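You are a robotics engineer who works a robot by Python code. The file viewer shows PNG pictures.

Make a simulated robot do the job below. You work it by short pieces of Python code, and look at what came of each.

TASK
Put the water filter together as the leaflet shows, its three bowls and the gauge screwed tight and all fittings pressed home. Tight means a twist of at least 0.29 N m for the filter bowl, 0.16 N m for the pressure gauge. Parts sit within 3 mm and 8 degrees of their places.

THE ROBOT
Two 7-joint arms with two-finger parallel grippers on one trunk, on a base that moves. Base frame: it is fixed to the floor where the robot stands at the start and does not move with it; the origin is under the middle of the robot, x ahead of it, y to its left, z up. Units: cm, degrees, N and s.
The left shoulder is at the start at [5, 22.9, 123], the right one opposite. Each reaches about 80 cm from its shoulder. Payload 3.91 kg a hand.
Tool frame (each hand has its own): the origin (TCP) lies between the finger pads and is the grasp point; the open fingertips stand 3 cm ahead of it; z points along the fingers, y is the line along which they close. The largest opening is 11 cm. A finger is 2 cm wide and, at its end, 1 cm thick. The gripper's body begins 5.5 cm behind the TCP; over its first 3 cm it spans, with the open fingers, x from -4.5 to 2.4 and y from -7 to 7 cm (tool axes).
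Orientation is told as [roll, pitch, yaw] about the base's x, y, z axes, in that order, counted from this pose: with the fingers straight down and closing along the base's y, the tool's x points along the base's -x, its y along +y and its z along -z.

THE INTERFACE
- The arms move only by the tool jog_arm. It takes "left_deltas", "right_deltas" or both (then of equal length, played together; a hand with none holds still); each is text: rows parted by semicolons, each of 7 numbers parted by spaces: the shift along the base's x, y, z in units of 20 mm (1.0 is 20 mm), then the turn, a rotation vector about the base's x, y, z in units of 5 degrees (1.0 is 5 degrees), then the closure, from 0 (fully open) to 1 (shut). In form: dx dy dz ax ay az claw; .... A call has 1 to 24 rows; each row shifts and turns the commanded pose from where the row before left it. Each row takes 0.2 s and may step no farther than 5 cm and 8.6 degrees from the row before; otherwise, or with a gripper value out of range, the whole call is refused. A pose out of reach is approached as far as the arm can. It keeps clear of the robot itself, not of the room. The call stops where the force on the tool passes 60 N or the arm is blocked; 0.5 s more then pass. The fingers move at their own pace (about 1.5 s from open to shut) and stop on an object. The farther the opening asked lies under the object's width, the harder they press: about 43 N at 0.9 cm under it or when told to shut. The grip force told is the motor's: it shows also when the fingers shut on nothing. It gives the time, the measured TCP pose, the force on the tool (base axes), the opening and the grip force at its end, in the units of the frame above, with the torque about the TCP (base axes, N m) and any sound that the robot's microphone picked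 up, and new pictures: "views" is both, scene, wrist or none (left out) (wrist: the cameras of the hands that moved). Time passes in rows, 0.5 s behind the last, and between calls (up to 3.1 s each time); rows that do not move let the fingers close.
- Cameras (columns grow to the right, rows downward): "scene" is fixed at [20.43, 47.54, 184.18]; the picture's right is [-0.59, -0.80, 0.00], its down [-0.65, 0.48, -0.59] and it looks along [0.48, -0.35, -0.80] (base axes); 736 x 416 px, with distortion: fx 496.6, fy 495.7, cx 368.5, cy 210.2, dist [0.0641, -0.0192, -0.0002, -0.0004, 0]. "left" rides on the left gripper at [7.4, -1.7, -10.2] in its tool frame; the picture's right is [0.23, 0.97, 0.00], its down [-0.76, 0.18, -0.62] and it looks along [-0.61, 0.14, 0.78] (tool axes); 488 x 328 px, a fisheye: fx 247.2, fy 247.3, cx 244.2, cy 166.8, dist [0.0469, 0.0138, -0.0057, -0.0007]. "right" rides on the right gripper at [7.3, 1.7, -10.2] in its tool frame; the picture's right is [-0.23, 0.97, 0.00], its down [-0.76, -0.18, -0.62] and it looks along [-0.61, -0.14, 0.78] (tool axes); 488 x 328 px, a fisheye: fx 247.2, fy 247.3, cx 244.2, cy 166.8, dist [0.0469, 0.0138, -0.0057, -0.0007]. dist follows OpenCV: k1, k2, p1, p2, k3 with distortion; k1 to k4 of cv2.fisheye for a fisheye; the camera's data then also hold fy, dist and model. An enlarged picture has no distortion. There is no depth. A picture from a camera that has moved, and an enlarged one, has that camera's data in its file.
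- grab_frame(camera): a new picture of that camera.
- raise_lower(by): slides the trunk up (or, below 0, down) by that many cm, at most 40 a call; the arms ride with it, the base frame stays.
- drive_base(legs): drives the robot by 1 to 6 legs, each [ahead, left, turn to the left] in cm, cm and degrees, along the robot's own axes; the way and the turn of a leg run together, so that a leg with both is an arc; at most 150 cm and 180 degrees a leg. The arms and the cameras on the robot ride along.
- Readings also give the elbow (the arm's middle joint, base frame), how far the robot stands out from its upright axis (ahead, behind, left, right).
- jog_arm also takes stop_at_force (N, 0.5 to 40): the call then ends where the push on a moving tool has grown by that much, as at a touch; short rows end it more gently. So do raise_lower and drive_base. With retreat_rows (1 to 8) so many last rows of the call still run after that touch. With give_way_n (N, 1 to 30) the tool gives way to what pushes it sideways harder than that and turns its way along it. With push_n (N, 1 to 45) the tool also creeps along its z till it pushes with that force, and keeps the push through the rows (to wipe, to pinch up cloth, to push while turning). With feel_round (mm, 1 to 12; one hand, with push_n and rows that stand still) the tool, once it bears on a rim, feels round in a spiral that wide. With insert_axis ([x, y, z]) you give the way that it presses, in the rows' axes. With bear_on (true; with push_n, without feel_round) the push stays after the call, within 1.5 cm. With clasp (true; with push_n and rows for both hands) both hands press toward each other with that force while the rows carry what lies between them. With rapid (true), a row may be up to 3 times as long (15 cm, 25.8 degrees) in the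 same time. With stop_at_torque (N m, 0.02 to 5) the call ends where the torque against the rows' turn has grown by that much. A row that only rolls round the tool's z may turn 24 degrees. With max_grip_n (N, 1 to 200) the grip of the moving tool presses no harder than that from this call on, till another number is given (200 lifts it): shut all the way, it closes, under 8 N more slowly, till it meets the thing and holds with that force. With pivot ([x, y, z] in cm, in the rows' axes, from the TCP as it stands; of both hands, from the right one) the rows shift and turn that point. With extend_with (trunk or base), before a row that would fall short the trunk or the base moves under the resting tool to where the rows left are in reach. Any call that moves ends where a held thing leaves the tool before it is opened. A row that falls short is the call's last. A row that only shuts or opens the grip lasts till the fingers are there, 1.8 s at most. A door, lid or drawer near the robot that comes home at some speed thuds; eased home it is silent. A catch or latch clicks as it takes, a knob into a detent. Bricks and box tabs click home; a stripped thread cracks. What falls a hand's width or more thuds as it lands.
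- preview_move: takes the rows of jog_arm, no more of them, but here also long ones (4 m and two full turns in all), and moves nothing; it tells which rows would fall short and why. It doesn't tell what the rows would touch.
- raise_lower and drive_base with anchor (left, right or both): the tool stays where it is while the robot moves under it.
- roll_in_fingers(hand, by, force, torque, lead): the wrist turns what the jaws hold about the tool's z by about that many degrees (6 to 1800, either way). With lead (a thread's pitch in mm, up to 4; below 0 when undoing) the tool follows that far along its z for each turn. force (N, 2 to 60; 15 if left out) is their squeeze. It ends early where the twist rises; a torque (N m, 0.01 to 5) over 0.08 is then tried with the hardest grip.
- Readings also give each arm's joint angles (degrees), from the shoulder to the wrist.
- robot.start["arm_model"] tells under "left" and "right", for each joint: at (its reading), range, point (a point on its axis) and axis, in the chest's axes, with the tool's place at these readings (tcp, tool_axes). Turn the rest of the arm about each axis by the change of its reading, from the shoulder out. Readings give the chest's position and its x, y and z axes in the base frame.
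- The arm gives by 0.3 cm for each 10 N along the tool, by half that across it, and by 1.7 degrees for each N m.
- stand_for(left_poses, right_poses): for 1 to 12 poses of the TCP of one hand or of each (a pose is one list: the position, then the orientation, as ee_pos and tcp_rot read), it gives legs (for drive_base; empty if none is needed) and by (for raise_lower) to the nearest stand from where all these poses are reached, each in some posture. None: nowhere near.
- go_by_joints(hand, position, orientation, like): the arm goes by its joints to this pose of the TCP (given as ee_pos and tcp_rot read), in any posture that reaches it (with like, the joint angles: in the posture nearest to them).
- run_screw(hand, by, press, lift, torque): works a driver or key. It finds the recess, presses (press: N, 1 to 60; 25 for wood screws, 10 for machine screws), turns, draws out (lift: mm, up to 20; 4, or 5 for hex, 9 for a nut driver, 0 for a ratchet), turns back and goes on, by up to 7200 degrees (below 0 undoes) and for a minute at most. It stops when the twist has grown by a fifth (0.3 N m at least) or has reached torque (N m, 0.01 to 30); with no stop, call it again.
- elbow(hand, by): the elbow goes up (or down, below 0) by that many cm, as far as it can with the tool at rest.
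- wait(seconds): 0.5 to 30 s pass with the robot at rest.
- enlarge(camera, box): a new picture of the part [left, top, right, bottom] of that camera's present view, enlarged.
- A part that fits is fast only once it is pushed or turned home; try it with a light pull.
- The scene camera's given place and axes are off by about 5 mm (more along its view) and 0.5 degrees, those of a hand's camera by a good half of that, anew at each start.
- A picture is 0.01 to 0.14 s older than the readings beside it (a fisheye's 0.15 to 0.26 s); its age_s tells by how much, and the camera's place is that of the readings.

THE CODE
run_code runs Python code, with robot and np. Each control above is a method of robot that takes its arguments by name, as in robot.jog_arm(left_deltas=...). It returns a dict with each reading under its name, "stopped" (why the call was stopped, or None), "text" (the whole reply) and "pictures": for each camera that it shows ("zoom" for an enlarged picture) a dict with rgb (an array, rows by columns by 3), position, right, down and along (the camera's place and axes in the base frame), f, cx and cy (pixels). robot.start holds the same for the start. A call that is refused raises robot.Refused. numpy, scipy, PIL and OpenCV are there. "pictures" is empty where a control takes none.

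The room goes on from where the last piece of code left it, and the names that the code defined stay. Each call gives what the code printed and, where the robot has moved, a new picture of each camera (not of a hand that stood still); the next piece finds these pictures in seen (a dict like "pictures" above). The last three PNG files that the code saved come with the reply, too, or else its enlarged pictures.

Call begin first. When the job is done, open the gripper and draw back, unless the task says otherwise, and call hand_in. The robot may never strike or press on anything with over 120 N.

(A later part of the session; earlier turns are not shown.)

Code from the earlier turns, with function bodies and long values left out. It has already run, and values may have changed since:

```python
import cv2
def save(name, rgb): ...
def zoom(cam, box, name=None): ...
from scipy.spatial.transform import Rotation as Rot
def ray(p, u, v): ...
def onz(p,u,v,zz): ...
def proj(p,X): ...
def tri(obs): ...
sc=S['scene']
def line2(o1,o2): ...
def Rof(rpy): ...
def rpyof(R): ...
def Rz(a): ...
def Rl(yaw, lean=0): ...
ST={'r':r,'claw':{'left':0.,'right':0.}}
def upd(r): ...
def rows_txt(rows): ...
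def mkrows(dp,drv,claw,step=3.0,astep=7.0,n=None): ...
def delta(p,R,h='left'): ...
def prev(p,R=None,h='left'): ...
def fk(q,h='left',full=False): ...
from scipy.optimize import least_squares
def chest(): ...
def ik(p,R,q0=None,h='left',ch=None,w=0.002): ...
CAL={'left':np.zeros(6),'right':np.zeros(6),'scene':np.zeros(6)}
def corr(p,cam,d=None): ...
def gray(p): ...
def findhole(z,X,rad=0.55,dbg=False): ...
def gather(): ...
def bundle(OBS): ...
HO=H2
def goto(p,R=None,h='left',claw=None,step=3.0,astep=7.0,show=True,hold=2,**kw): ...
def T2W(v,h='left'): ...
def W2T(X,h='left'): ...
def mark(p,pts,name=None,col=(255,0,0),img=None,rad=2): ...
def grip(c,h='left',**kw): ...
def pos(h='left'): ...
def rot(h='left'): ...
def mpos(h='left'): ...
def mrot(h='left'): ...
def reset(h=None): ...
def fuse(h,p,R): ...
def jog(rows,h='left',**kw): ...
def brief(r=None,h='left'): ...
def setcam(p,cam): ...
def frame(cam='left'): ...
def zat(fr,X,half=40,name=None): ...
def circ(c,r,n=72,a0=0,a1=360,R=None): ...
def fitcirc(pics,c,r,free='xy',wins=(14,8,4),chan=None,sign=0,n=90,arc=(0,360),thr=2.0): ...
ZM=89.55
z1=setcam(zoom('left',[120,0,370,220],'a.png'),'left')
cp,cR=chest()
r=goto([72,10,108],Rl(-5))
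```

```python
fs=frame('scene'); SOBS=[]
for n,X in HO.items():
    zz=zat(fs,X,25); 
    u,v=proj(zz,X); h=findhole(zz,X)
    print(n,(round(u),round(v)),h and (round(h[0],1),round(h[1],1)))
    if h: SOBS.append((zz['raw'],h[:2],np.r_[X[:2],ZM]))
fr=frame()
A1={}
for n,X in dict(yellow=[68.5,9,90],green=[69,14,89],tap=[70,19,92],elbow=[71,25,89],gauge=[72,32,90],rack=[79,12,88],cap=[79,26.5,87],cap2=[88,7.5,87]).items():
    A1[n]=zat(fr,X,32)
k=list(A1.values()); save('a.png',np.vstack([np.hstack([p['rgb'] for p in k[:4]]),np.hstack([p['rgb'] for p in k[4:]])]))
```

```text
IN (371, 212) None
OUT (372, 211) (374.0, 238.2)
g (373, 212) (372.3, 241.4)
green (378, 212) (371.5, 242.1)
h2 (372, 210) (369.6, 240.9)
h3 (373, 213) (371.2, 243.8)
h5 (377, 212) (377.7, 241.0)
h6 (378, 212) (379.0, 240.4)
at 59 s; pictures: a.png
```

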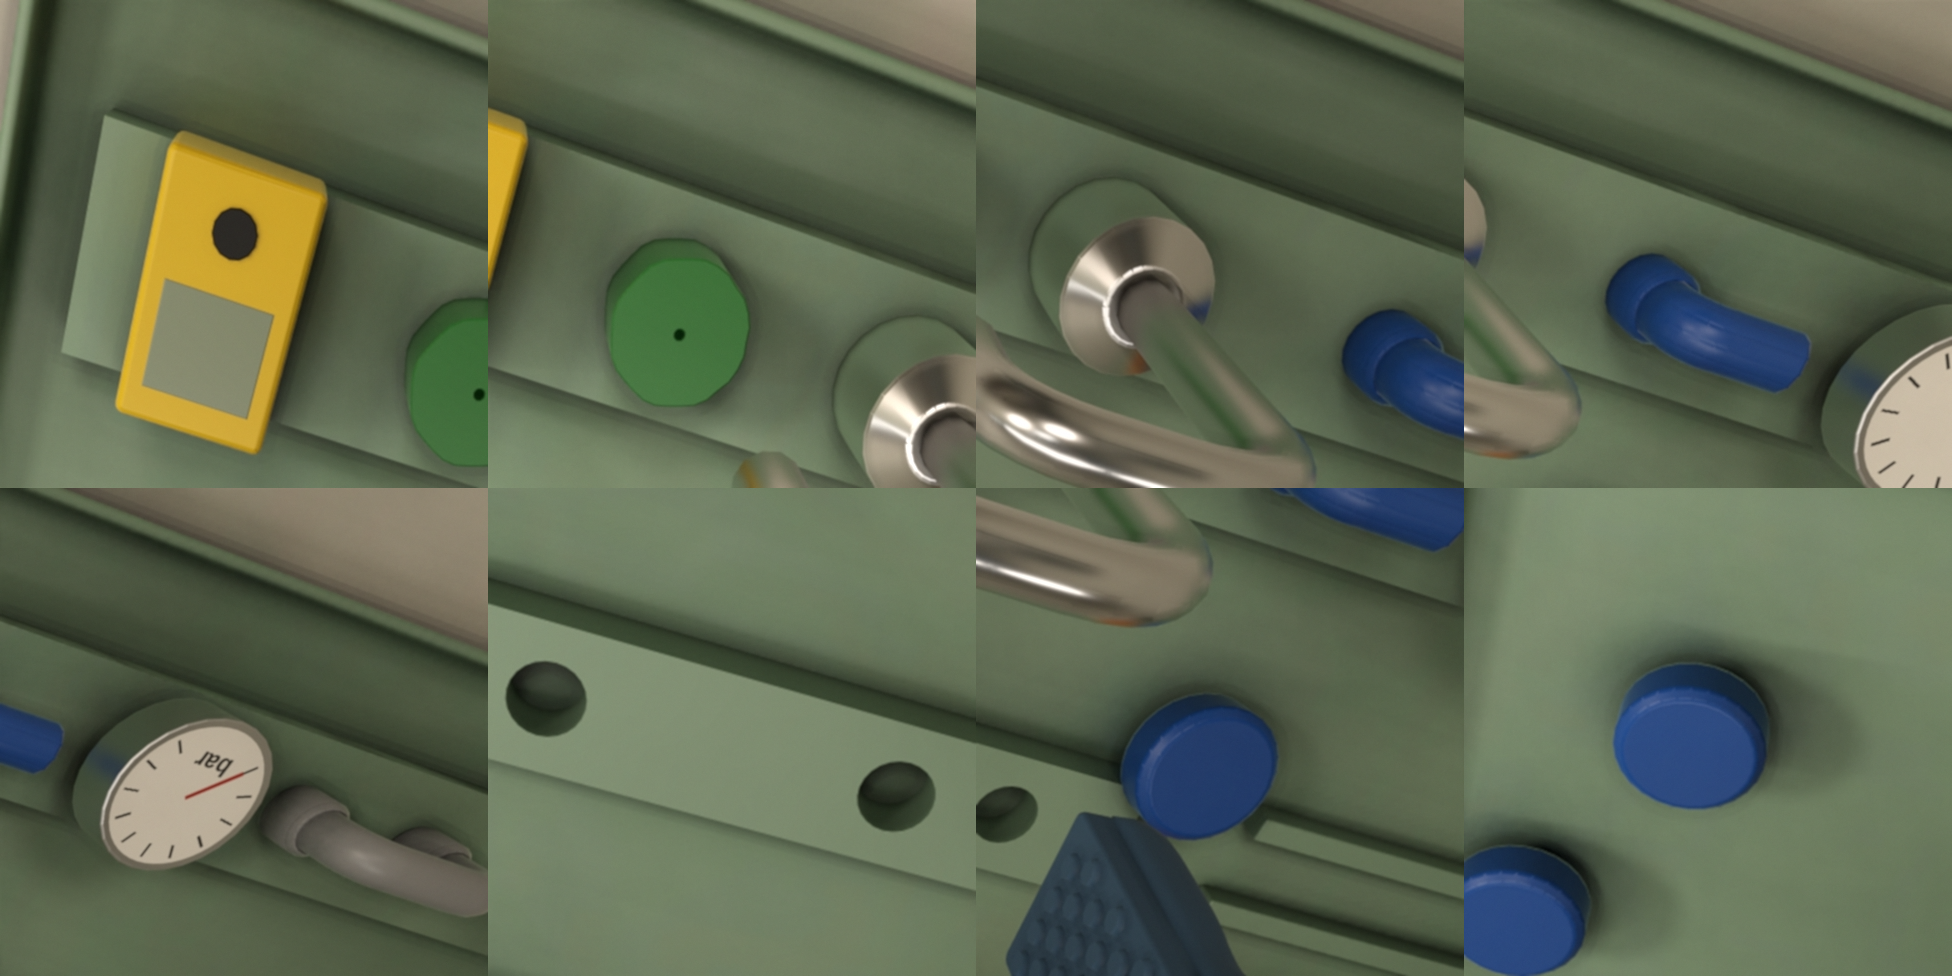

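```python
r=goto([66,20,107],Rl(-5)); fr=frame(); save('b.png',cv2.resize(fr['rgb'],None,fx=2,fy=2))
A2={}
for n,X in dict(yellow=[68.5,9,90],green=[69,14,89],tap=[70,19,92],elbow=[71,25,89],gauge=[72,32,90],rack=[79,12,88],cap=[79,26.5,87],cap2=[88,7.5,87]).items():
    A2[n]=zat(fr,X,32)
k=list(A2.values()); save('a.png',np.vstack([np.hstack([p['rgb'] for p in k[:4]]),np.hstack([p['rgb'] for p in k[4:]])]))
r=goto([62,-28,110],Rl(-5))
fs=frame('scene'); SZ={}
for n,X in dict(yellow=[69,11,90],tap=[70,20,92],gauge=[72,30,90],U2=[73.5,39.5,89],U1=[74.5,48,89],ring1=[90,45.4,86.5],ring23=[99,18.5,86.5],caps=[90.5,5.5,87],cap3=[79,22,87],orange=[87,28.5,92],black=[99,47.8,92],bowl1=[108,45,93],bowl2=[97,36,93],bowl3=[101.5,9.5,93],white=[108,35,95]).items():
    SZ[n]=zat(fs,X,35)
save('c.png',np.vstack([np.hstack([SZ[a]['rgb'] for a in row]) for row in(['yellow','tap'],['gauge','cap3'],['caps','ring23'])]))
```

```text
(off the aim by [ 2.99 -5.06  0.43] )
t 60.1 p [68.99, 14.94, 107.43] rot [-0.2, 0.1, -5.2] F [-0.4, 0.4, -0.2] M [-0.02, 0.03, 0.0] w 10.96 g 0.0  ['left hand out of reach, approached as far as the arm can: row 3 (row 3: joint 2, 6 at its end (1 is at the shoulder); short by 2.8 cm and 0.0 degrees)']
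t 63.7 p [61.97, -28.2, 109.68] rot [0.2, 0.1, -5.2] F [0.6, -0.6, 0.1] M [0.0, 0.03, -0.03] w 10.96 g 0.0
at 64 s; pictures: scene, left, b.png, a.png, c.png
```

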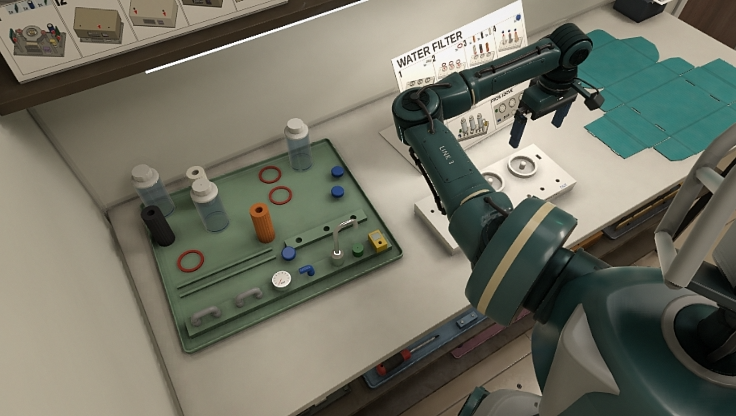

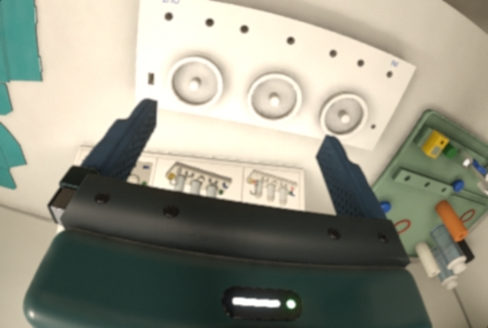

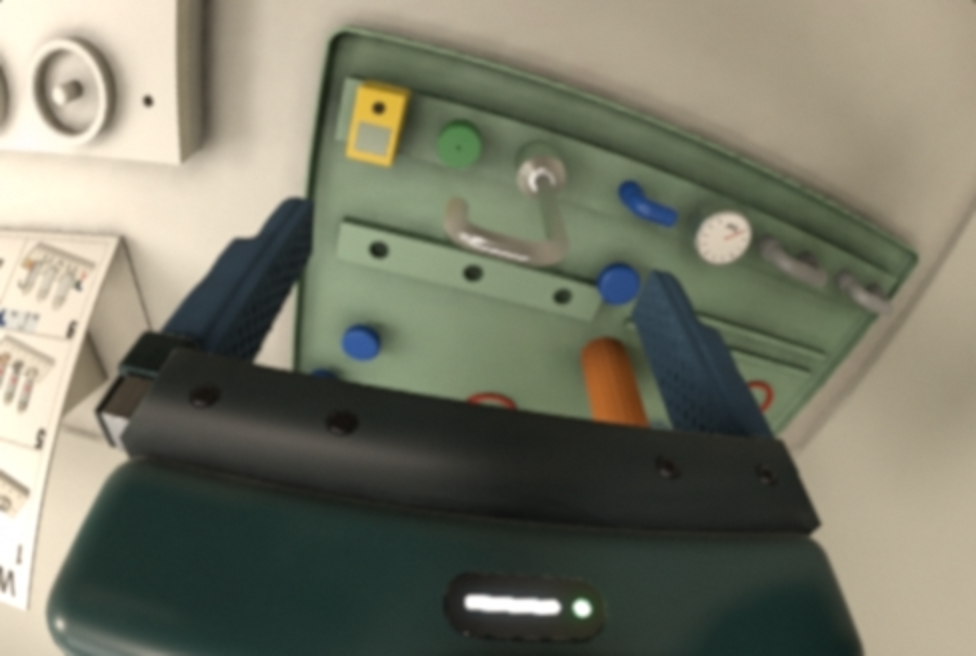

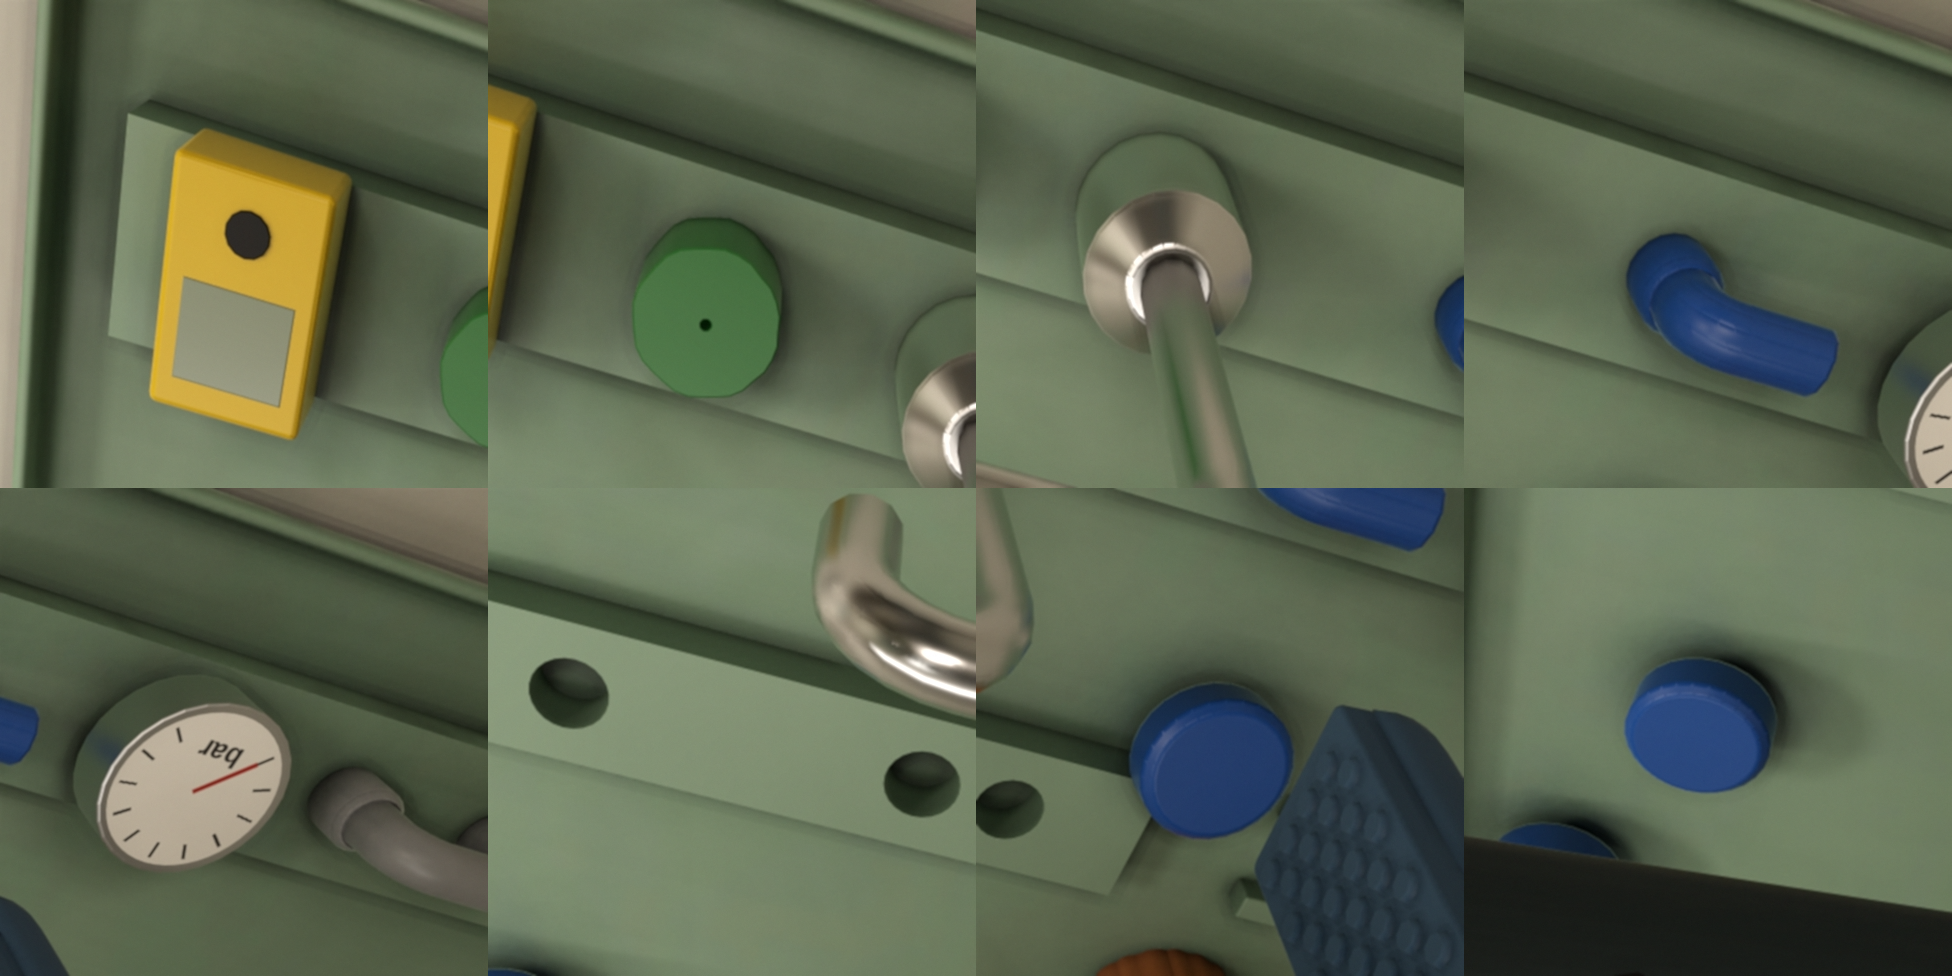

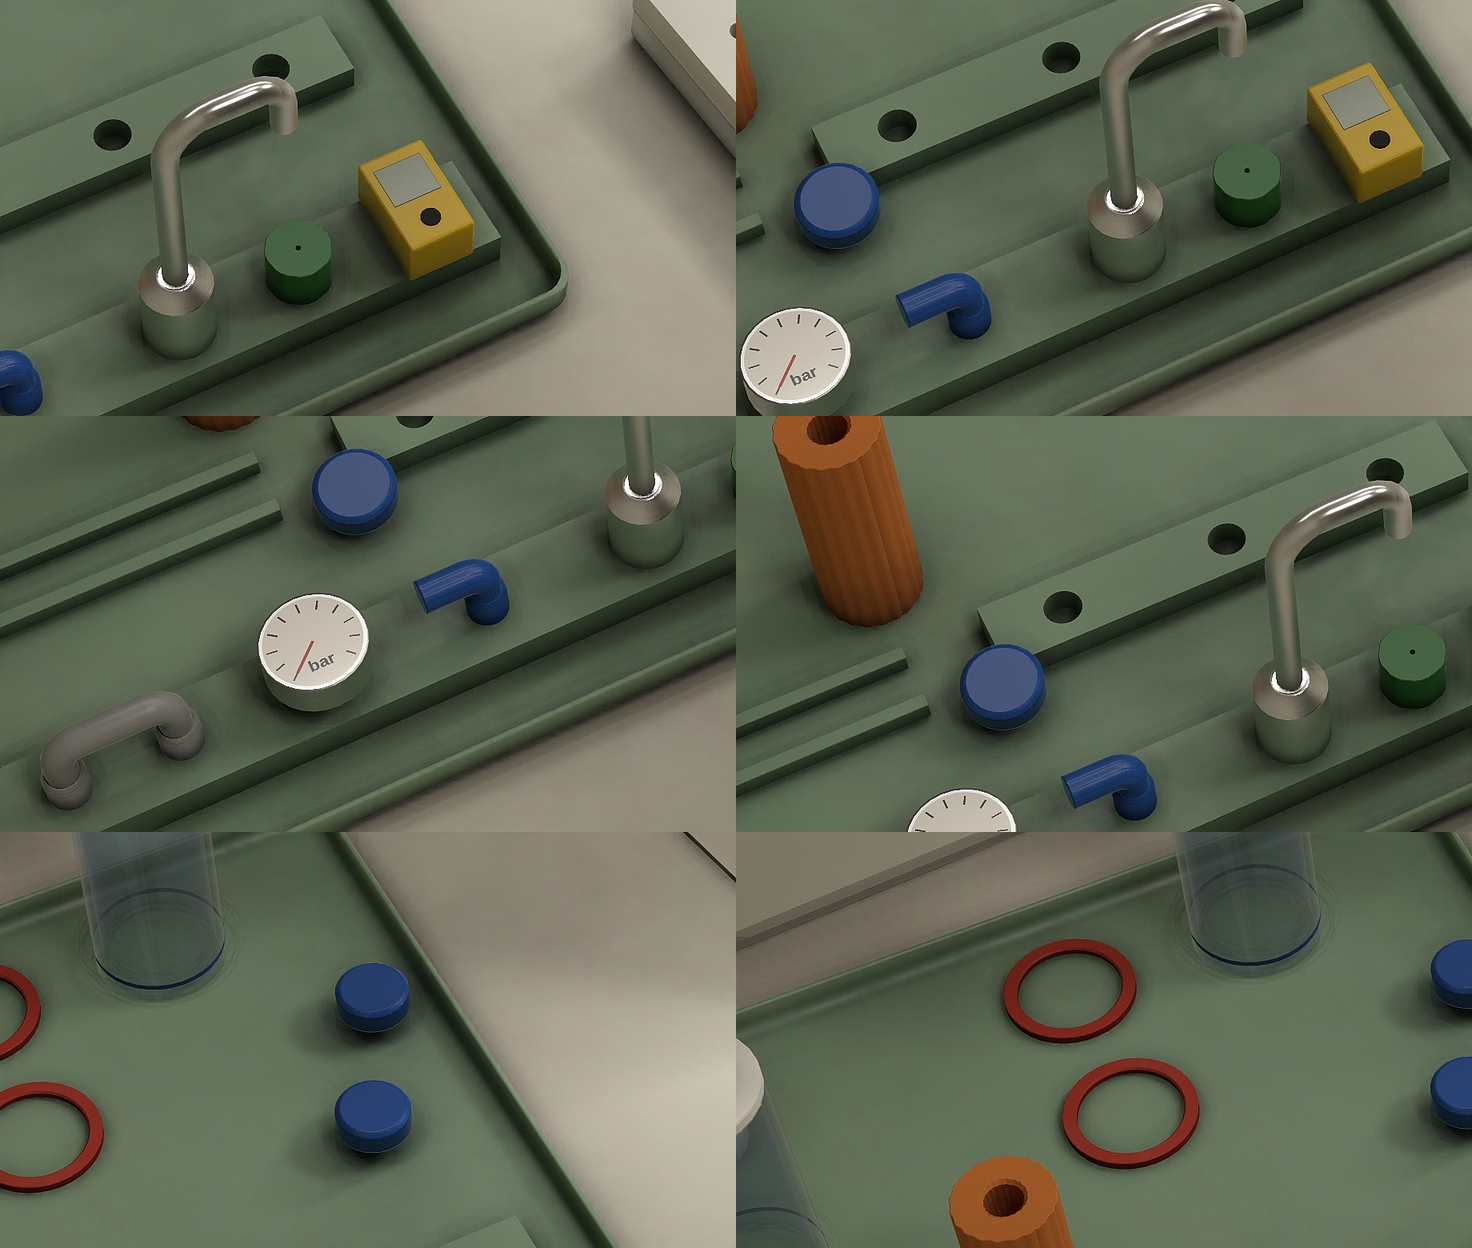

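```python
TP={
'green':[(A1['green'],679-488,334),(A2['green'],705-488,324),(SZ['yellow'],298,247)],
'ybtn':[(A1['yellow'],235,234),(A2['yellow'],248,235),(SZ['yellow'],430.5,217)],
'yd1':[(A1['yellow'],166,279),(A2['yellow'],184,277),(SZ['yellow'],441,186)],
'yd2':[(A1['yellow'],274,315),(A2['yellow'],295,311),(SZ['yellow'],392,206)],
'yd3':[(A1['yellow'],248,418),(A2['yellow'],280,407),(SZ['yellow'],373,172)],
'yd4':[(A1['yellow'],142,385),(A2['yellow'],172,376),(SZ['yellow'],422,152)],
'rack1':[(A1['rack'],546-488,698.5-488),(A2['rack'],568.5-488,693-488),(SZ['cap3'],1385-736,473-416)],
'rack2':[(A1['rack'],896-488,796-488),(A2['rack'],922-488,784-488),(SZ['cap3'],1226.5-736,539-416)],
'rack3':[(A1['cap'],1006-976,813-488),(A2['cap'],1009-976,809-488),(SZ['cap3'],1062.5-736,607-416)],
'gauge':[(A1['gauge'],186,798-488),(A2['gauge'],193,792-488),(SZ['gauge'],312.5,642-416)],
'capA':[(A1['cap'],1208-976,775-488),(A2['cap'],1215-976,772-488),(SZ['gauge'],354.5,484-416)],
'capB':[(A1['cap2'],1689-1464,754-488),(A2['cap2'],1697-1464,745-488),(SZ['caps'],373,1108-832)],
'barFR':[(A1['yellow'],104,115),(A2['yellow'],129,113),(SZ['yellow'],499,240)],
'barBR':[(A1['yellow'],62,352),(A2['yellow'],109,334),(SZ['yellow'],453,162)],
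}
def fsc(d,ret=False):
    res=[]; out={}
    for p,uv,X in SOBS:
        o,dd=ray(corr(p,'scene',d),*uv); res+=list(np.cross(X-o,dd)/0.04)
    for n,ob in TP.items():
        ob2=[(corr(p['raw'],'scene',d) if p['cam']=='scene' else p,u,v) for p,u,v in ob]
        X,e=tri(ob2); out[n]=(X,e)
        for p,u,v in ob2:
            o,dd=ray(p,u,v); res+=list(np.cross(X-o,dd)/0.05)
    res+=list(d/np.array([.5,.5,.8,.5,.5,.5]))
    return out if ret else np.array(res)
s=least_squares(fsc,np.zeros(6),loss='soft_l1'); print(s.x); CAL['scene']=s.x
for n,(X,e) in fsc(s.x,True).items(): print(n,X,np.round(e,2))
print(s.fun[:21]*0.04)
SZ={n:corr(p['raw'],'scene') for n,p in SZ.items()}
red=lambda a:a[...,0]-a[...,1]
for n,c in [('ring23',(1070-736,987-832)),('ring23',(1131-736,1109-832))]:
    for zz_ in (86.5,87):
        print(fitcirc([SZ[n]],onz(SZ[n],*c,zz_),2.7,'xyr',chan=red,sign=-1))
save('a.png',np.vstack([np.hstack([SZ[a]['rgb'] for a in row]) for row in(['orange','black'],['bowl1','bowl2'],['bowl3','white'],['U1','ring1'])]))
```

```text
[ 1.485 -0.357 -0.306  0.134 -0.666 -0.348]
green [70.106 13.496 89.358] [0.05 0.09 0.04]
ybtn [68.12   8.669 89.55 ] [0.05 0.09 0.04]
yd1 [68.967  7.529 89.64 ] [0.06 0.09 0.05]
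yd2 [69.315  9.536 89.587] [0.07 0.1  0.11]
yd3 [71.089  9.239 89.547] [0.05 0.09 0.05]
yd4 [70.762  7.194 89.557] [0.05 0.09 0.05]
rack1 [79.366  8.421 86.411] [0.02 0.07 0.05]
rack2 [80.363 15.547 86.622] [0.05 0.06 0.02]
rack3 [81.366 22.623 86.787] [0.06 0.05 0.02]
gauge [72.917 31.609 90.251] [0.11 0.04 0.1 ]
capA [79.276 26.448 87.732] [0.06 0.05 0.01]
capB [88.36   7.022 87.08 ] [0.08 0.01 0.08]
barFR [66.931  6.077 87.049] [0.08 0.09 0.1 ]
barBR [70.947  5.414 87.074] [0.05 0.09 0.04]
[-0.028 -0.053  0.036  0.011  0.05  -0.032  0.148  0.108  0.015  0.04   0.121 -0.059  0.026  0.088 -0.048 -0.016  0.001 -0.008 -0.023 -0.027  0.013]
(array([103.548,  17.973,  86.5  ,   2.878]), (0.94, 81))
(array([103.119,  18.119,  87.   ,   2.865]), (0.91, 82))
(array([95.984, 19.231, 86.5  ,  2.881]), (0.93, 82))
(array([95.599, 19.369, 87.   ,  2.867]), (0.93, 82))
at 64 s; pictures: a.png
```

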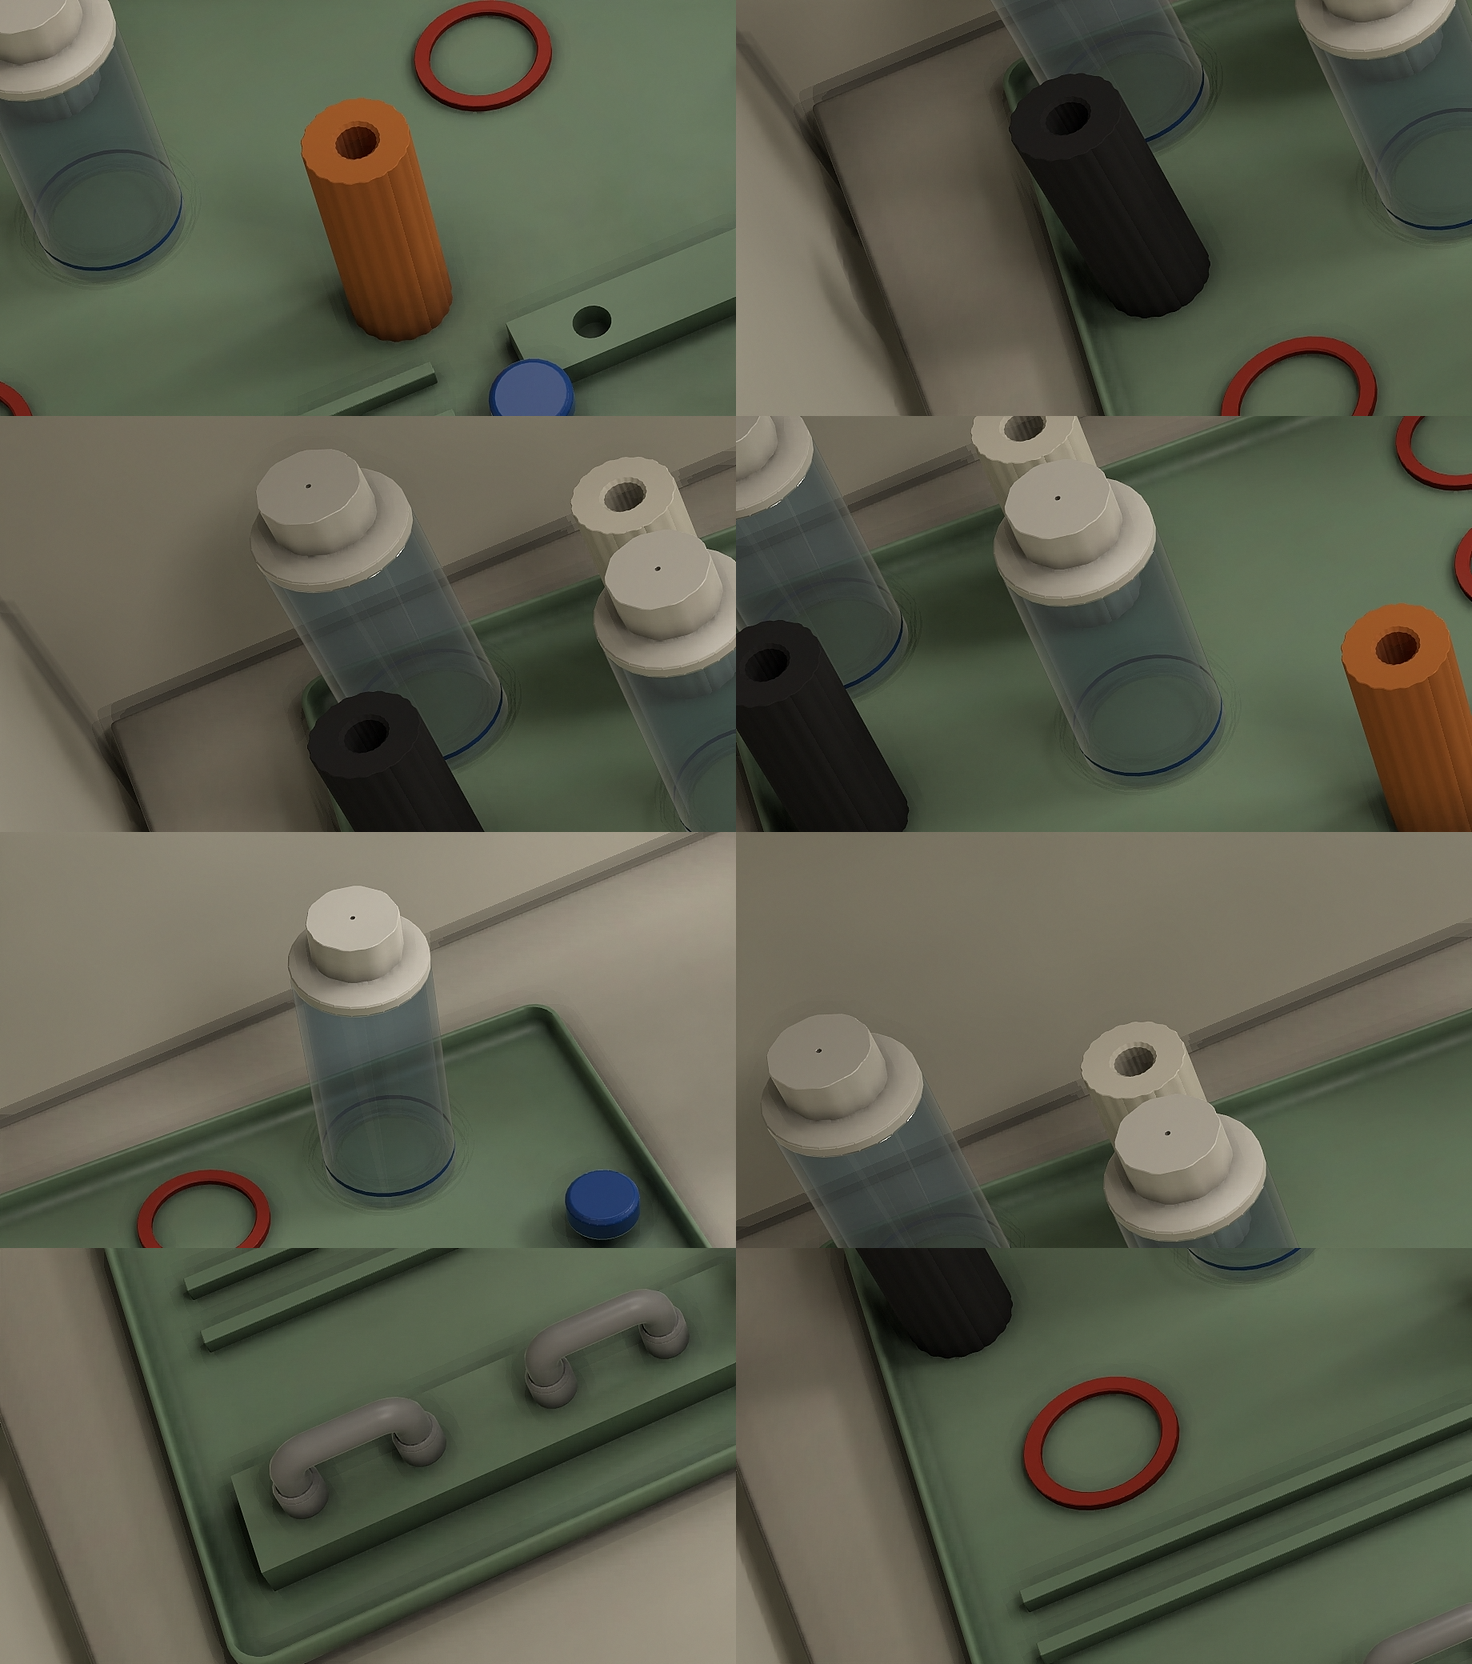

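```python
ida=[id(p) for p in A1.values()]
def fsc(x,ret=False):
    d=x[:6]; res=[]; out={}
    for p,uv,X in SOBS:
        o,dd=ray(corr(p,'scene',d),*uv); res+=list(np.cross(X-o,dd)/0.04)
    for n,ob in TP.items():
        ob2=[(corr(p['raw'],'scene',d) if p['cam']=='scene' else corr(p['raw'],'left',CAL['left']+(x[6:12] if id(p) in ida else x[12:18])),u,v) for p,u,v in ob]
        X,e=tri(ob2); out[n]=(X,e)
        for p,u,v in ob2:
            o,dd=ray(p,u,v); res+=list(np.cross(X-o,dd)/0.03)
    res+=list(d/np.array([.5,.5,.8,.5,.5,.5]))+list(x[6:12]/np.array([.07]*3+[.2]*3))+list(x[12:]/np.array([.2]*3+[.4]*3))
    for a,b in [('rack1','rack3'),('rack2','rack3'),('capA','capB')]: res.append((out[a][0][2]-out[b][0][2])/0.05)
    return out if ret else np.array(res)
s=least_squares(fsc,np.zeros(18),loss='soft_l1'); print(s.x.reshape(3,6)); CAL['scene']=s.x[:6]
for n,(X,e) in fsc(s.x,True).items(): print(n,X,np.round(e,2))
print(s.fun[:21]*0.04)
SZ={n:corr(p['raw'],'scene') for n,p in SZ.items()}
```

```text
[[ 0.288 -0.215  0.996  0.328  0.011  0.008]
 [ 0.027 -0.01   0.008 -0.027 -0.021  0.179]
 [-0.172  0.158 -0.015 -0.064 -0.03   0.132]]
green [70.008 13.415 90.114] [0.01 0.01 0.02]
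ybtn [68.045  8.701 90.301] [0. 0. 0.]
yd1 [68.857  7.589 90.424] [0.01 0.01 0.01]
yd2 [69.21   9.547 90.36 ] [0.04 0.03 0.07]
yd3 [70.916  9.26  90.391] [0.   0.01 0.  ]
yd4 [70.578  7.272 90.426] [0.04 0.04 0.08]
rack1 [78.788  8.487 87.693] [0.   0.01 0.01]
rack2 [79.923 15.373 87.655] [0. 0. 0.]
rack3 [81.005 22.279 87.693] [0.01 0.   0.01]
gauge [72.878 31.182 90.894] [0.02 0.02 0.04]
capA [79.026 26.048 88.54 ] [0.03 0.03 0.03]
capB [87.319  7.138 88.545] [0.02 0.03 0.03]
barFR [66.88   6.157 87.807] [0.02 0.03 0.05]
barBR [70.75   5.532 88.003] [0.04 0.01 0.05]
[-0.006 -0.002 -0.001  0.007  0.003  0.     0.006  0.01  -0.003  0.002  0.004 -0.002  0.004  0.001  0.001 -0.007 -0.006  0.002 -0.008 -0.007  0.003]
at 64 s; pictures: none, as the robot has not moved
```

```python
def base(): return np.array(ST['r']['robot x, y, heading'],float)
def drive(x,y,hd=None,**kw):
    b=base(); c,s=np.cos(np.radians(b[2])),np.sin(np.radians(b[2])); d=np.array([x,y])-b[:2]
    legs=[[float(c*d[0]+s*d[1]),float(-s*d[0]+c*d[1]),0]]
    if hd is not None and abs(hd-b[2])>1.5: legs.append([0,0,float(hd-b[2])])
    r=upd(robot.drive_base(legs=legs,**kw)); r2=upd(robot.wait(seconds=0.6)); reset(); brief(r); print('base',r2['robot x, y, heading']); return r
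r=drive(21,17)
r=goto([62,-22,99],Rl(-5))
def chk():
    fr=frame(); E=[]
    for n,X in HO.items():
        u,v=proj(fr,X)
        if not(12<u<476 and 10<v<190): continue
        zz=zat(fr,X,40); h=findhole(zz,X)
        if h: e=onz(zz,*h[:2],ZM)-X; E.append(e[:2]); print(n,e[:2],end='; ')
    print('\nmean',np.mean(E,0)); return np.mean(E,0)
chk(); save('a.png',frame()['rgb'])
```

```text
t 68.6 p [67.03, -20.17, 109.79] rot [0.2, 0.1, -5.1] F [-0.2, -0.6, -0.4] M [-0.03, 0.03, -0.02] w 10.96 g 0.1 STOP: stopped in leg 1: the robot was blocked (the scanner: something stands in the base's way); the commanded pose is now the measured one ['stops so far: 1']
base [20.48, 15.95, -76.2]
t 70.7 p [61.97, -22.0, 98.81] rot [0.2, 0.0, -5.1] F [-0.3, -0.3, 0.9] M [-0.01, 0.01, 0.01] w 10.96 g 0.0  ['stops so far: 1']
IN [-0.058 -0.055]; OUT [ 0.033 -0.128]; g [-0.01  -0.037]; green [-0.103 -0.074]; h2 [-0.039 -0.032]; h3 [-0.024 -0.028]; h5 [ 0.008 -0.057]; h6 [ 0.022 -0.083]; 
mean [-0.021 -0.062]
at 71 s; pictures: scene, right, left, a.png
```

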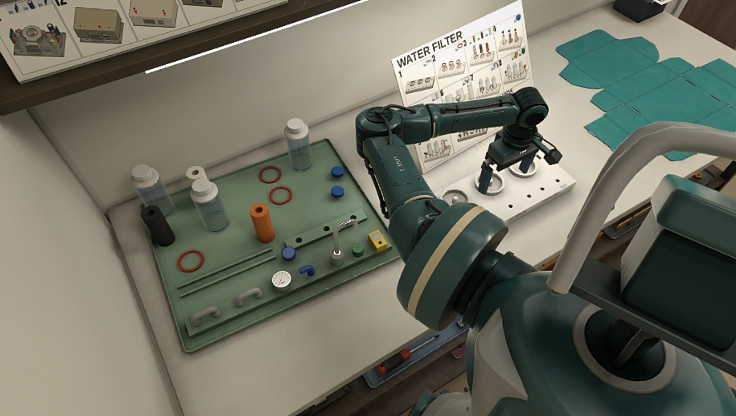

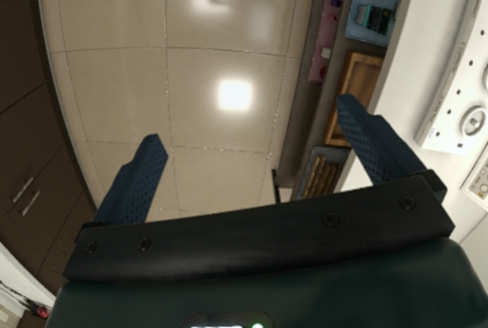

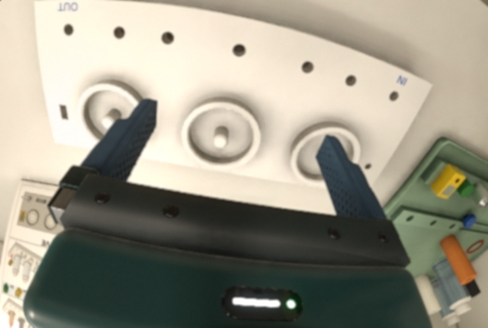

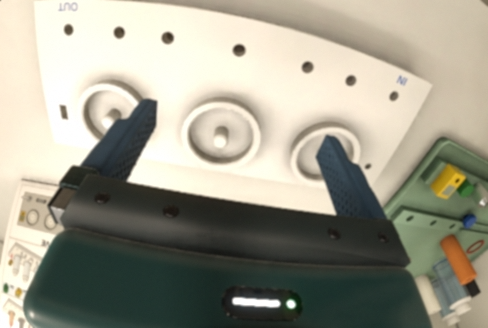

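```python
fr=frame()
def tray_(p,u,v): 
    o,d=ray(p,u,v); return p['raw']['tR'].T@(o-p['raw']['tp']),p['raw']['tR'].T@d
for uv in [(90,175),(392,221),(61,222),(408,266),(25,305),(445,325),(62,232),(410,270)]:
    o,d=tray_(fr,*uv); print(uv,[(o+d*(x-o[0])/d[0]).round(1) for x in (2.4,3.2)])
r=goto([62,-22,108],Rl(-5))
print(prev([70,-25,108],Rl(-60)))
r=goto([62,-30,108],Rl(-35))
fs=frame('scene'); za=zat(fs,T2W([0,0,-9]),60); 
def box(x0,x1,y0,y1,z0,z1): return [T2W([x,y,z]) for x in(x0,x1) for y in(y0,y1) for z in(z0,z1)]
ia=mark(za,box(-4.5,2.4,-7,7,-5.5,-8.5))
r=goto([62,-30,108],Rl(-125))
fs=frame('scene'); zb=zat(fs,T2W([0,0,-9]),60); ib=mark(zb,box(-4.5,2.4,-7,7,-5.5,-8.5))
save('a.png',np.vstack([ia,ib]))
```

```text
(90, 175) [array([ 2.4, -5.2, -5.7]), array([ 3.2, -4.7, -6.5])]
(392, 221) [array([ 2.4,  5.3, -5.6]), array([ 3.2,  4.3, -6.4])]
(61, 222) [array([ 2.4, -5.2, -7.5]), array([ 3.2, -4.7, -8. ])]
(408, 266) [array([ 2.4,  5.1, -7.6]), array([ 3.2,  4. , -8.1])]
(25, 305) [array([ 2.4, -5.1, -9.8]), array([  3.2,  -4.5, -10. ])]
(445, 325) [array([ 2.4,  5.7, -9.8]), array([ 3.2,  4.6, -9.9])]
(62, 232) [array([ 2.4, -5. , -7.8]), array([ 3.2, -4.5, -8.3])]
(410, 270) [array([ 2.4,  5.1, -7.8]), array([ 3.2,  4.1, -8.2])]
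t 72.0 p [61.94, -21.94, 108.25] rot [0.2, 0.1, -5.1] F [-0.5, -0.3, 0.1] M [0.03, -0.03, 0.02] w 10.96 g 0.1  ['stops so far: 1']
every row is in reach
t 73.6 p [61.98, -29.94, 108.0] rot [-0.2, -0.2, -35.0] F [0.1, -0.3, -0.6] M [0.03, 0.0, 0.03] w 10.96 g 0.1  ['stops so far: 1']
t 76.7 p [62.07, -29.88, 107.94] rot [-0.1, 0.0, -125.1] F [-0.1, -0.5, 0.8] M [-0.01, 0.01, -0.01] w 10.96 g 0.0  ['stops so far: 1']
at 77 s; pictures: scene, left, a.png
```

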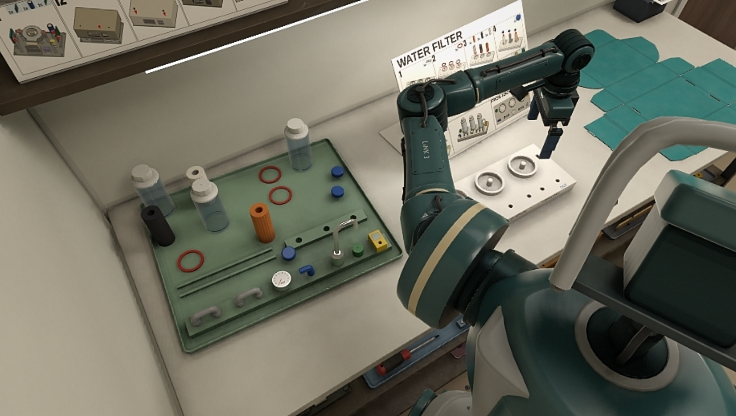

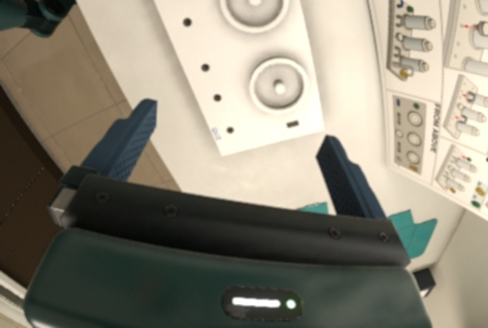

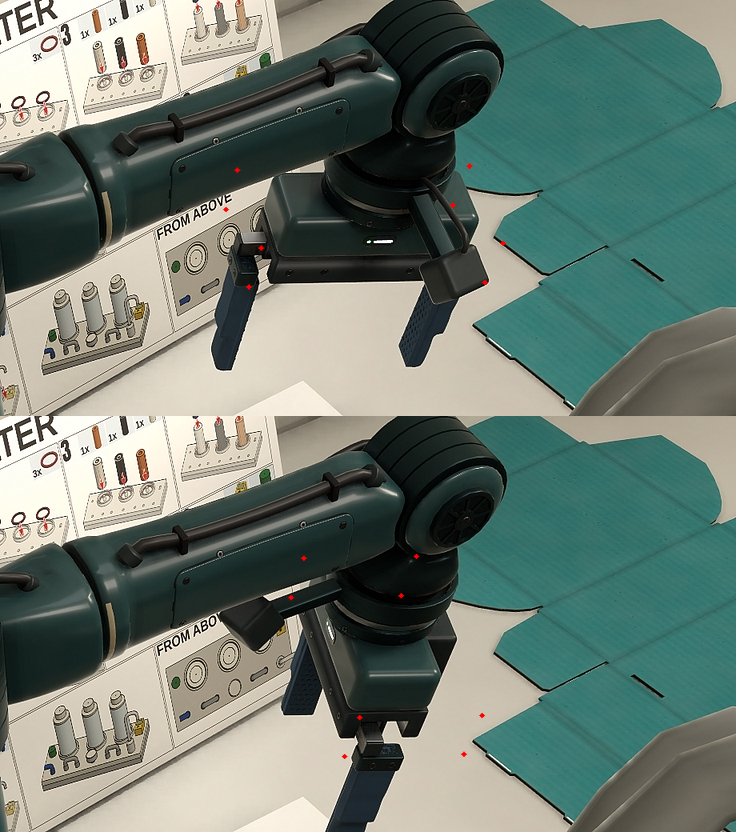

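```python
ZT_=86.5
def vert(p,topuv,botuv,zb):
    B=onz(p,*botuv,zb); o,d=ray(p,*topuv); t=np.dot(B[:2]-o[:2],d[:2])/np.dot(d[:2],d[:2]); return B,o+t*d
print('orange',vert(SZ['orange'],(357,141),(399,299),ZT_))
print('black',vert(SZ['black'],(1067-736,116),(1155-736,272),ZT_))
print('bowl2',vert(SZ['bowl2'],(1057.5-736,498-416),(1149-736,715-416),ZT_+0.7))
print('bowl3',vert(SZ['bowl3'],(352.5,917.5-832),(389,1146-832),ZT_+0.7))
print('bowl1',vert(SZ['bowl1'],(308,486-416),(429,707-416),ZT_+0.7))
for zz_ in(96,96.5,97): print('white',onz(SZ['white'],1135-736,1059-832,zz_))
for n,c in [('ring23',(1070-736,987-832)),('ring23',(1131-736,1109-832)),('ring1',(1101-736,1440-1248))]:
    print(fitcirc([SZ[n]],onz(SZ[n],*c,86.8),2.8,'xyr',chan=red,sign=-1))
sc2=corr(sc,'scene')
for uv in [(108,212),(240,158),(380,100),(140,300),(185,416)]: print('wall',onz(sc2,*uv,86.3))
print(onz(SZ['bowl3'],0,1125-832,86.3),onz(SZ['bowl3'],735,842-832,86.3), onz(SZ['black'],815-736,105,86.3))
```

```text
orange (array([87.212, 27.522, 86.5  ]), array([87.165, 27.364, 96.837]))
black (array([100.339,  46.337,  86.5  ]), array([100.338,  46.24 ,  96.698]))
bowl2 (array([97.416, 34.867, 87.2  ]), array([ 97.419,  34.883, 100.794]))
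bowl3 (array([101.729,   8.741,  87.2  ]), array([101.729,   8.74 , 100.796]))
bowl1 (array([108.792,  43.568,  87.2  ]), array([108.792,  43.564, 100.787]))
white [106.09   33.585  96.   ]
white [105.603  33.661  96.5  ]
white [105.116  33.737  97.   ]
(array([103.255,  17.274,  86.8  ,   2.845]), (0.94, 83))
(array([95.808, 18.608, 86.8  ,  2.846]), (0.9, 84))
(array([91.383, 44.303, 86.8  ,  2.848]), (0.93, 84))
wall [115.954  54.139  86.3  ]
wall [113.224  20.609  86.3  ]
wall [109.546 -23.016  86.3  ]
wall [88.936 56.841 86.3  ]
wall [61.253 58.942 86.3  ]
[113.883  21.659  86.3  ] [109.379 -15.552  86.3  ] [116.528  54.234  86.3  ]
at 77 s; pictures: none, as the robot has not moved
```

```python
def boxpts(x0,x1,y0,y1,z0,z1,s=0.7):
    g=np.meshgrid(*[np.linspace(a,b,max(2,int(np.ceil(abs(b-a)/s))+1)) for a,b in((x0,x1),(y0,y1),(z0,z1))]); return np.c_[g[0].ravel(),g[1].ravel(),g[2].ravel()]
def cylpts(r,z0,z1): return np.vstack([circ([0,0,z],r,20) for z in np.linspace(z0,z1,8)])
def hand(w):
    P={'body':boxpts(-2.4,2.4,-5.4,5.4,-5.5,-10.5),'motor':boxpts(-4.5,-2.4,-3,3,-5.5,-10.5),'cam':np.vstack([boxpts(6.0,10.2,-3.9,0,-9,-13.5),boxpts(3,7,-2.2,0,-11.5,-14)]),'wrist':cylpts(4.3,-10.5,-23)}
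    P['fing']=np.vstack([boxpts(-1,1,s*w/2,s*(w/2+1),3,0.5) for s in(1,-1)]+[boxpts(-1.1,1.1,s*w/2,s*(w/2+1.5),0.5,-7.5) for s in(1,-1)])
    return P
OB={'orange':(87.2,27.45,2.1,96.8),'black':(100.34,46.3,2.1,96.8),'white':(105.45,33.7,2.1,96.8),'bowl1':(108.8,43.57,3.0,100.9),'bowl2':(97.42,34.87,3.0,100.9),'bowl3':(101.73,8.74,3.0,100.9),
    'tap':(70.7,18.3,1.5,99.5),'tap2':(70.1,15.5,1.5,99.5),'tap3':(69.8,13.5,1,99.5),'gauge':(72.9,31.2,2.1,91),'capA':(79.03,26.05,1.65,88.6),'capB':(87.3,7.14,1.65,88.6),'capC':(92.5,3.4,1.65,88.6)}
def clear(p,R,w,skip=(),arm=True):
    res={}
    parts={k:np.array(p)+P@R.T for k,P in hand(w).items()}
    rad={k:0 for k in parts}
    if arm:
        q,e,pts=ik(p,R); parts['fore']=np.linspace(pts[3],pts[5],12); rad['fore']=5.0
    for k,W in parts.items():
        ds={}
        for n,(x,y,rr,zt) in OB.items():
            if n in skip: continue
            dh=np.hypot(W[:,0]-x,W[:,1]-y)-rr; dz=W[:,2]-zt
            ds[n]=np.where((dh>0)&(dz>0),np.hypot(dh,dz),np.maximum(dh,dz)).min()
        ds['backwall']=((112.7+0.088*(W[:,1]-20.6)-W[:,0])*0.996).min(); ds['leftwall']=((54.1+0.088*(116-W[:,0])-W[:,1])*0.996).min()
        ds['shelf']=np.maximum(88+0.088*(W[:,1]-28)-W[:,0],132-W[:,2]).min()
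        ds['leaflet']=np.maximum.reduce([77.3+0.25*(W[:,2]-86.3)-W[:,0],W[:,2]-116,W[:,1]+13.5]).min()
        for n,v in ds.items(): res[k+'-'+n]=v-rad[k]
    s=sorted(res.items(),key=lambda a:a[1])[:3]
    return [(a,round(float(b),1)) for a,b in s]+([('ik',round(e,2))] if arm and e>0.1 else [])
def pathclear(p,R,w=None,skip=(),n=8):
    w=ST['r']['left_width'] if w is None else w
    dp,drv=delta(p,R); worst=None
    for s in np.linspace(0,1,n+1)[1:]:
        c=clear(pos()+s*dp,Rot.from_rotvec(s*drv,degrees=True).as_matrix()@rot(),w,skip)
        if worst is None or c[0][1]<worst[0][1]: worst=c
    return worst
def go(p,R=None,mind=1.0,skip=(),**kw):
    c=pathclear(p,R,skip=skip); t=prev(p,R)
    if c[0][1]<mind or 'every row' not in t: raise RuntimeError('%s %s %s'%(p,c,t))
    r=goto(p,R,**kw)
    if r['stopped']: raise RuntimeError('stopped')
    return r
def brief(r=None,h='left'):
    r=r or ST['r']
    extra=[l for l in r['text'].split('\n') if l and not l.startswith(('t:','left_','right_','trunk travel','robot x','stands out','chest ','left joints allow','right joints allow','stops so far')) and l!=r['stopped']]
    print('t',r['t'],'p',r[h+'_ee_pos'],'rot',r[h+'_tcp_rot'],'F',r[h+'_ft_force'],'M',r[h+'_moment'],'w',r[h+'_width'],'g',r[h+'_gripper_force'],('STOP: '+r['stopped'][:150]) if r['stopped'] else '',extra or '')
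RING={'r3':np.array([95.8,18.6,86.8]),'r2':np.array([103.25,17.27,86.8]),'r1':np.array([91.38,44.3,86.8])}
go([68,-8,108],Rl(-60),claw=0.3)
go([86,10,106],Rl(-30))
go([95,18,99],Rl(-30))
fr=frame(); va=[zat(fr,RING[k],50) for k in('r3','r2')]
print(ST['r']['left_joint angles'],ST['r']['left_elbow'])
for yaw in(-30,-60,-90,-120): print(yaw,clear([95.8,18.6,89.6],Rl(yaw),7.5),clear([103.25,17.27,89.6],Rl(yaw),7.5))
save('a.png',np.hstack([v['rgb'] for v in va]))
```

```text
t 79.3 p [67.88, -7.8, 107.74] rot [0.1, 0.2, -60.0] F [0.4, 0.8, -0.2] M [-0.01, 0.0, 0.0] w 7.66 g 0.1  
t 81.7 p [85.95, 10.07, 106.05] rot [-0.3, -0.1, -30.3] F [0.4, 1.0, 0.6] M [0.01, 0.01, 0.01] w 7.66 g 0.1  
  (off the aim by [0.36 0.05 0.39] )
t 83.2 p [95.36, 18.05, 99.39] rot [-0.2, -0.1, -29.9] F [0.3, -0.7, 0.2] M [-0.01, -0.04, -0.01] w 7.66 g 0.0  
[78.2, 112.3, -94.1, 72.5, 99.2, -76.9, 5.1] [70.28, 33.31, 124.64]
-30 [('cam-orange', 2.4), ('motor-bowl3', 3.1), ('wrist-bowl3', 4.3)] [('body-bowl3', -0.2), ('fing-bowl3', 0.4), ('wrist-bowl3', 1.4)]
-60 [('cam-orange', 1.8), ('motor-bowl3', 4.0), ('wrist-bowl3', 4.2)] [('motor-bowl3', 0.3), ('body-bowl3', 1.2), ('wrist-bowl3', 1.4)]
-90 [('motor-bowl3', 3.1), ('cam-orange', 3.2), ('cam-bowl2', 3.3)] [('motor-bowl3', 1.0), ('wrist-bowl3', 1.4), ('body-bowl3', 3.1)]
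-120 [('cam-bowl2', 2.5), ('body-bowl3', 2.6), ('fing-bowl3', 3.6)] [('motor-bowl3', 0.6), ('wrist-bowl3', 1.4), ('body-bowl3', 2.8)]
at 83 s; pictures: scene, left, a.png
```

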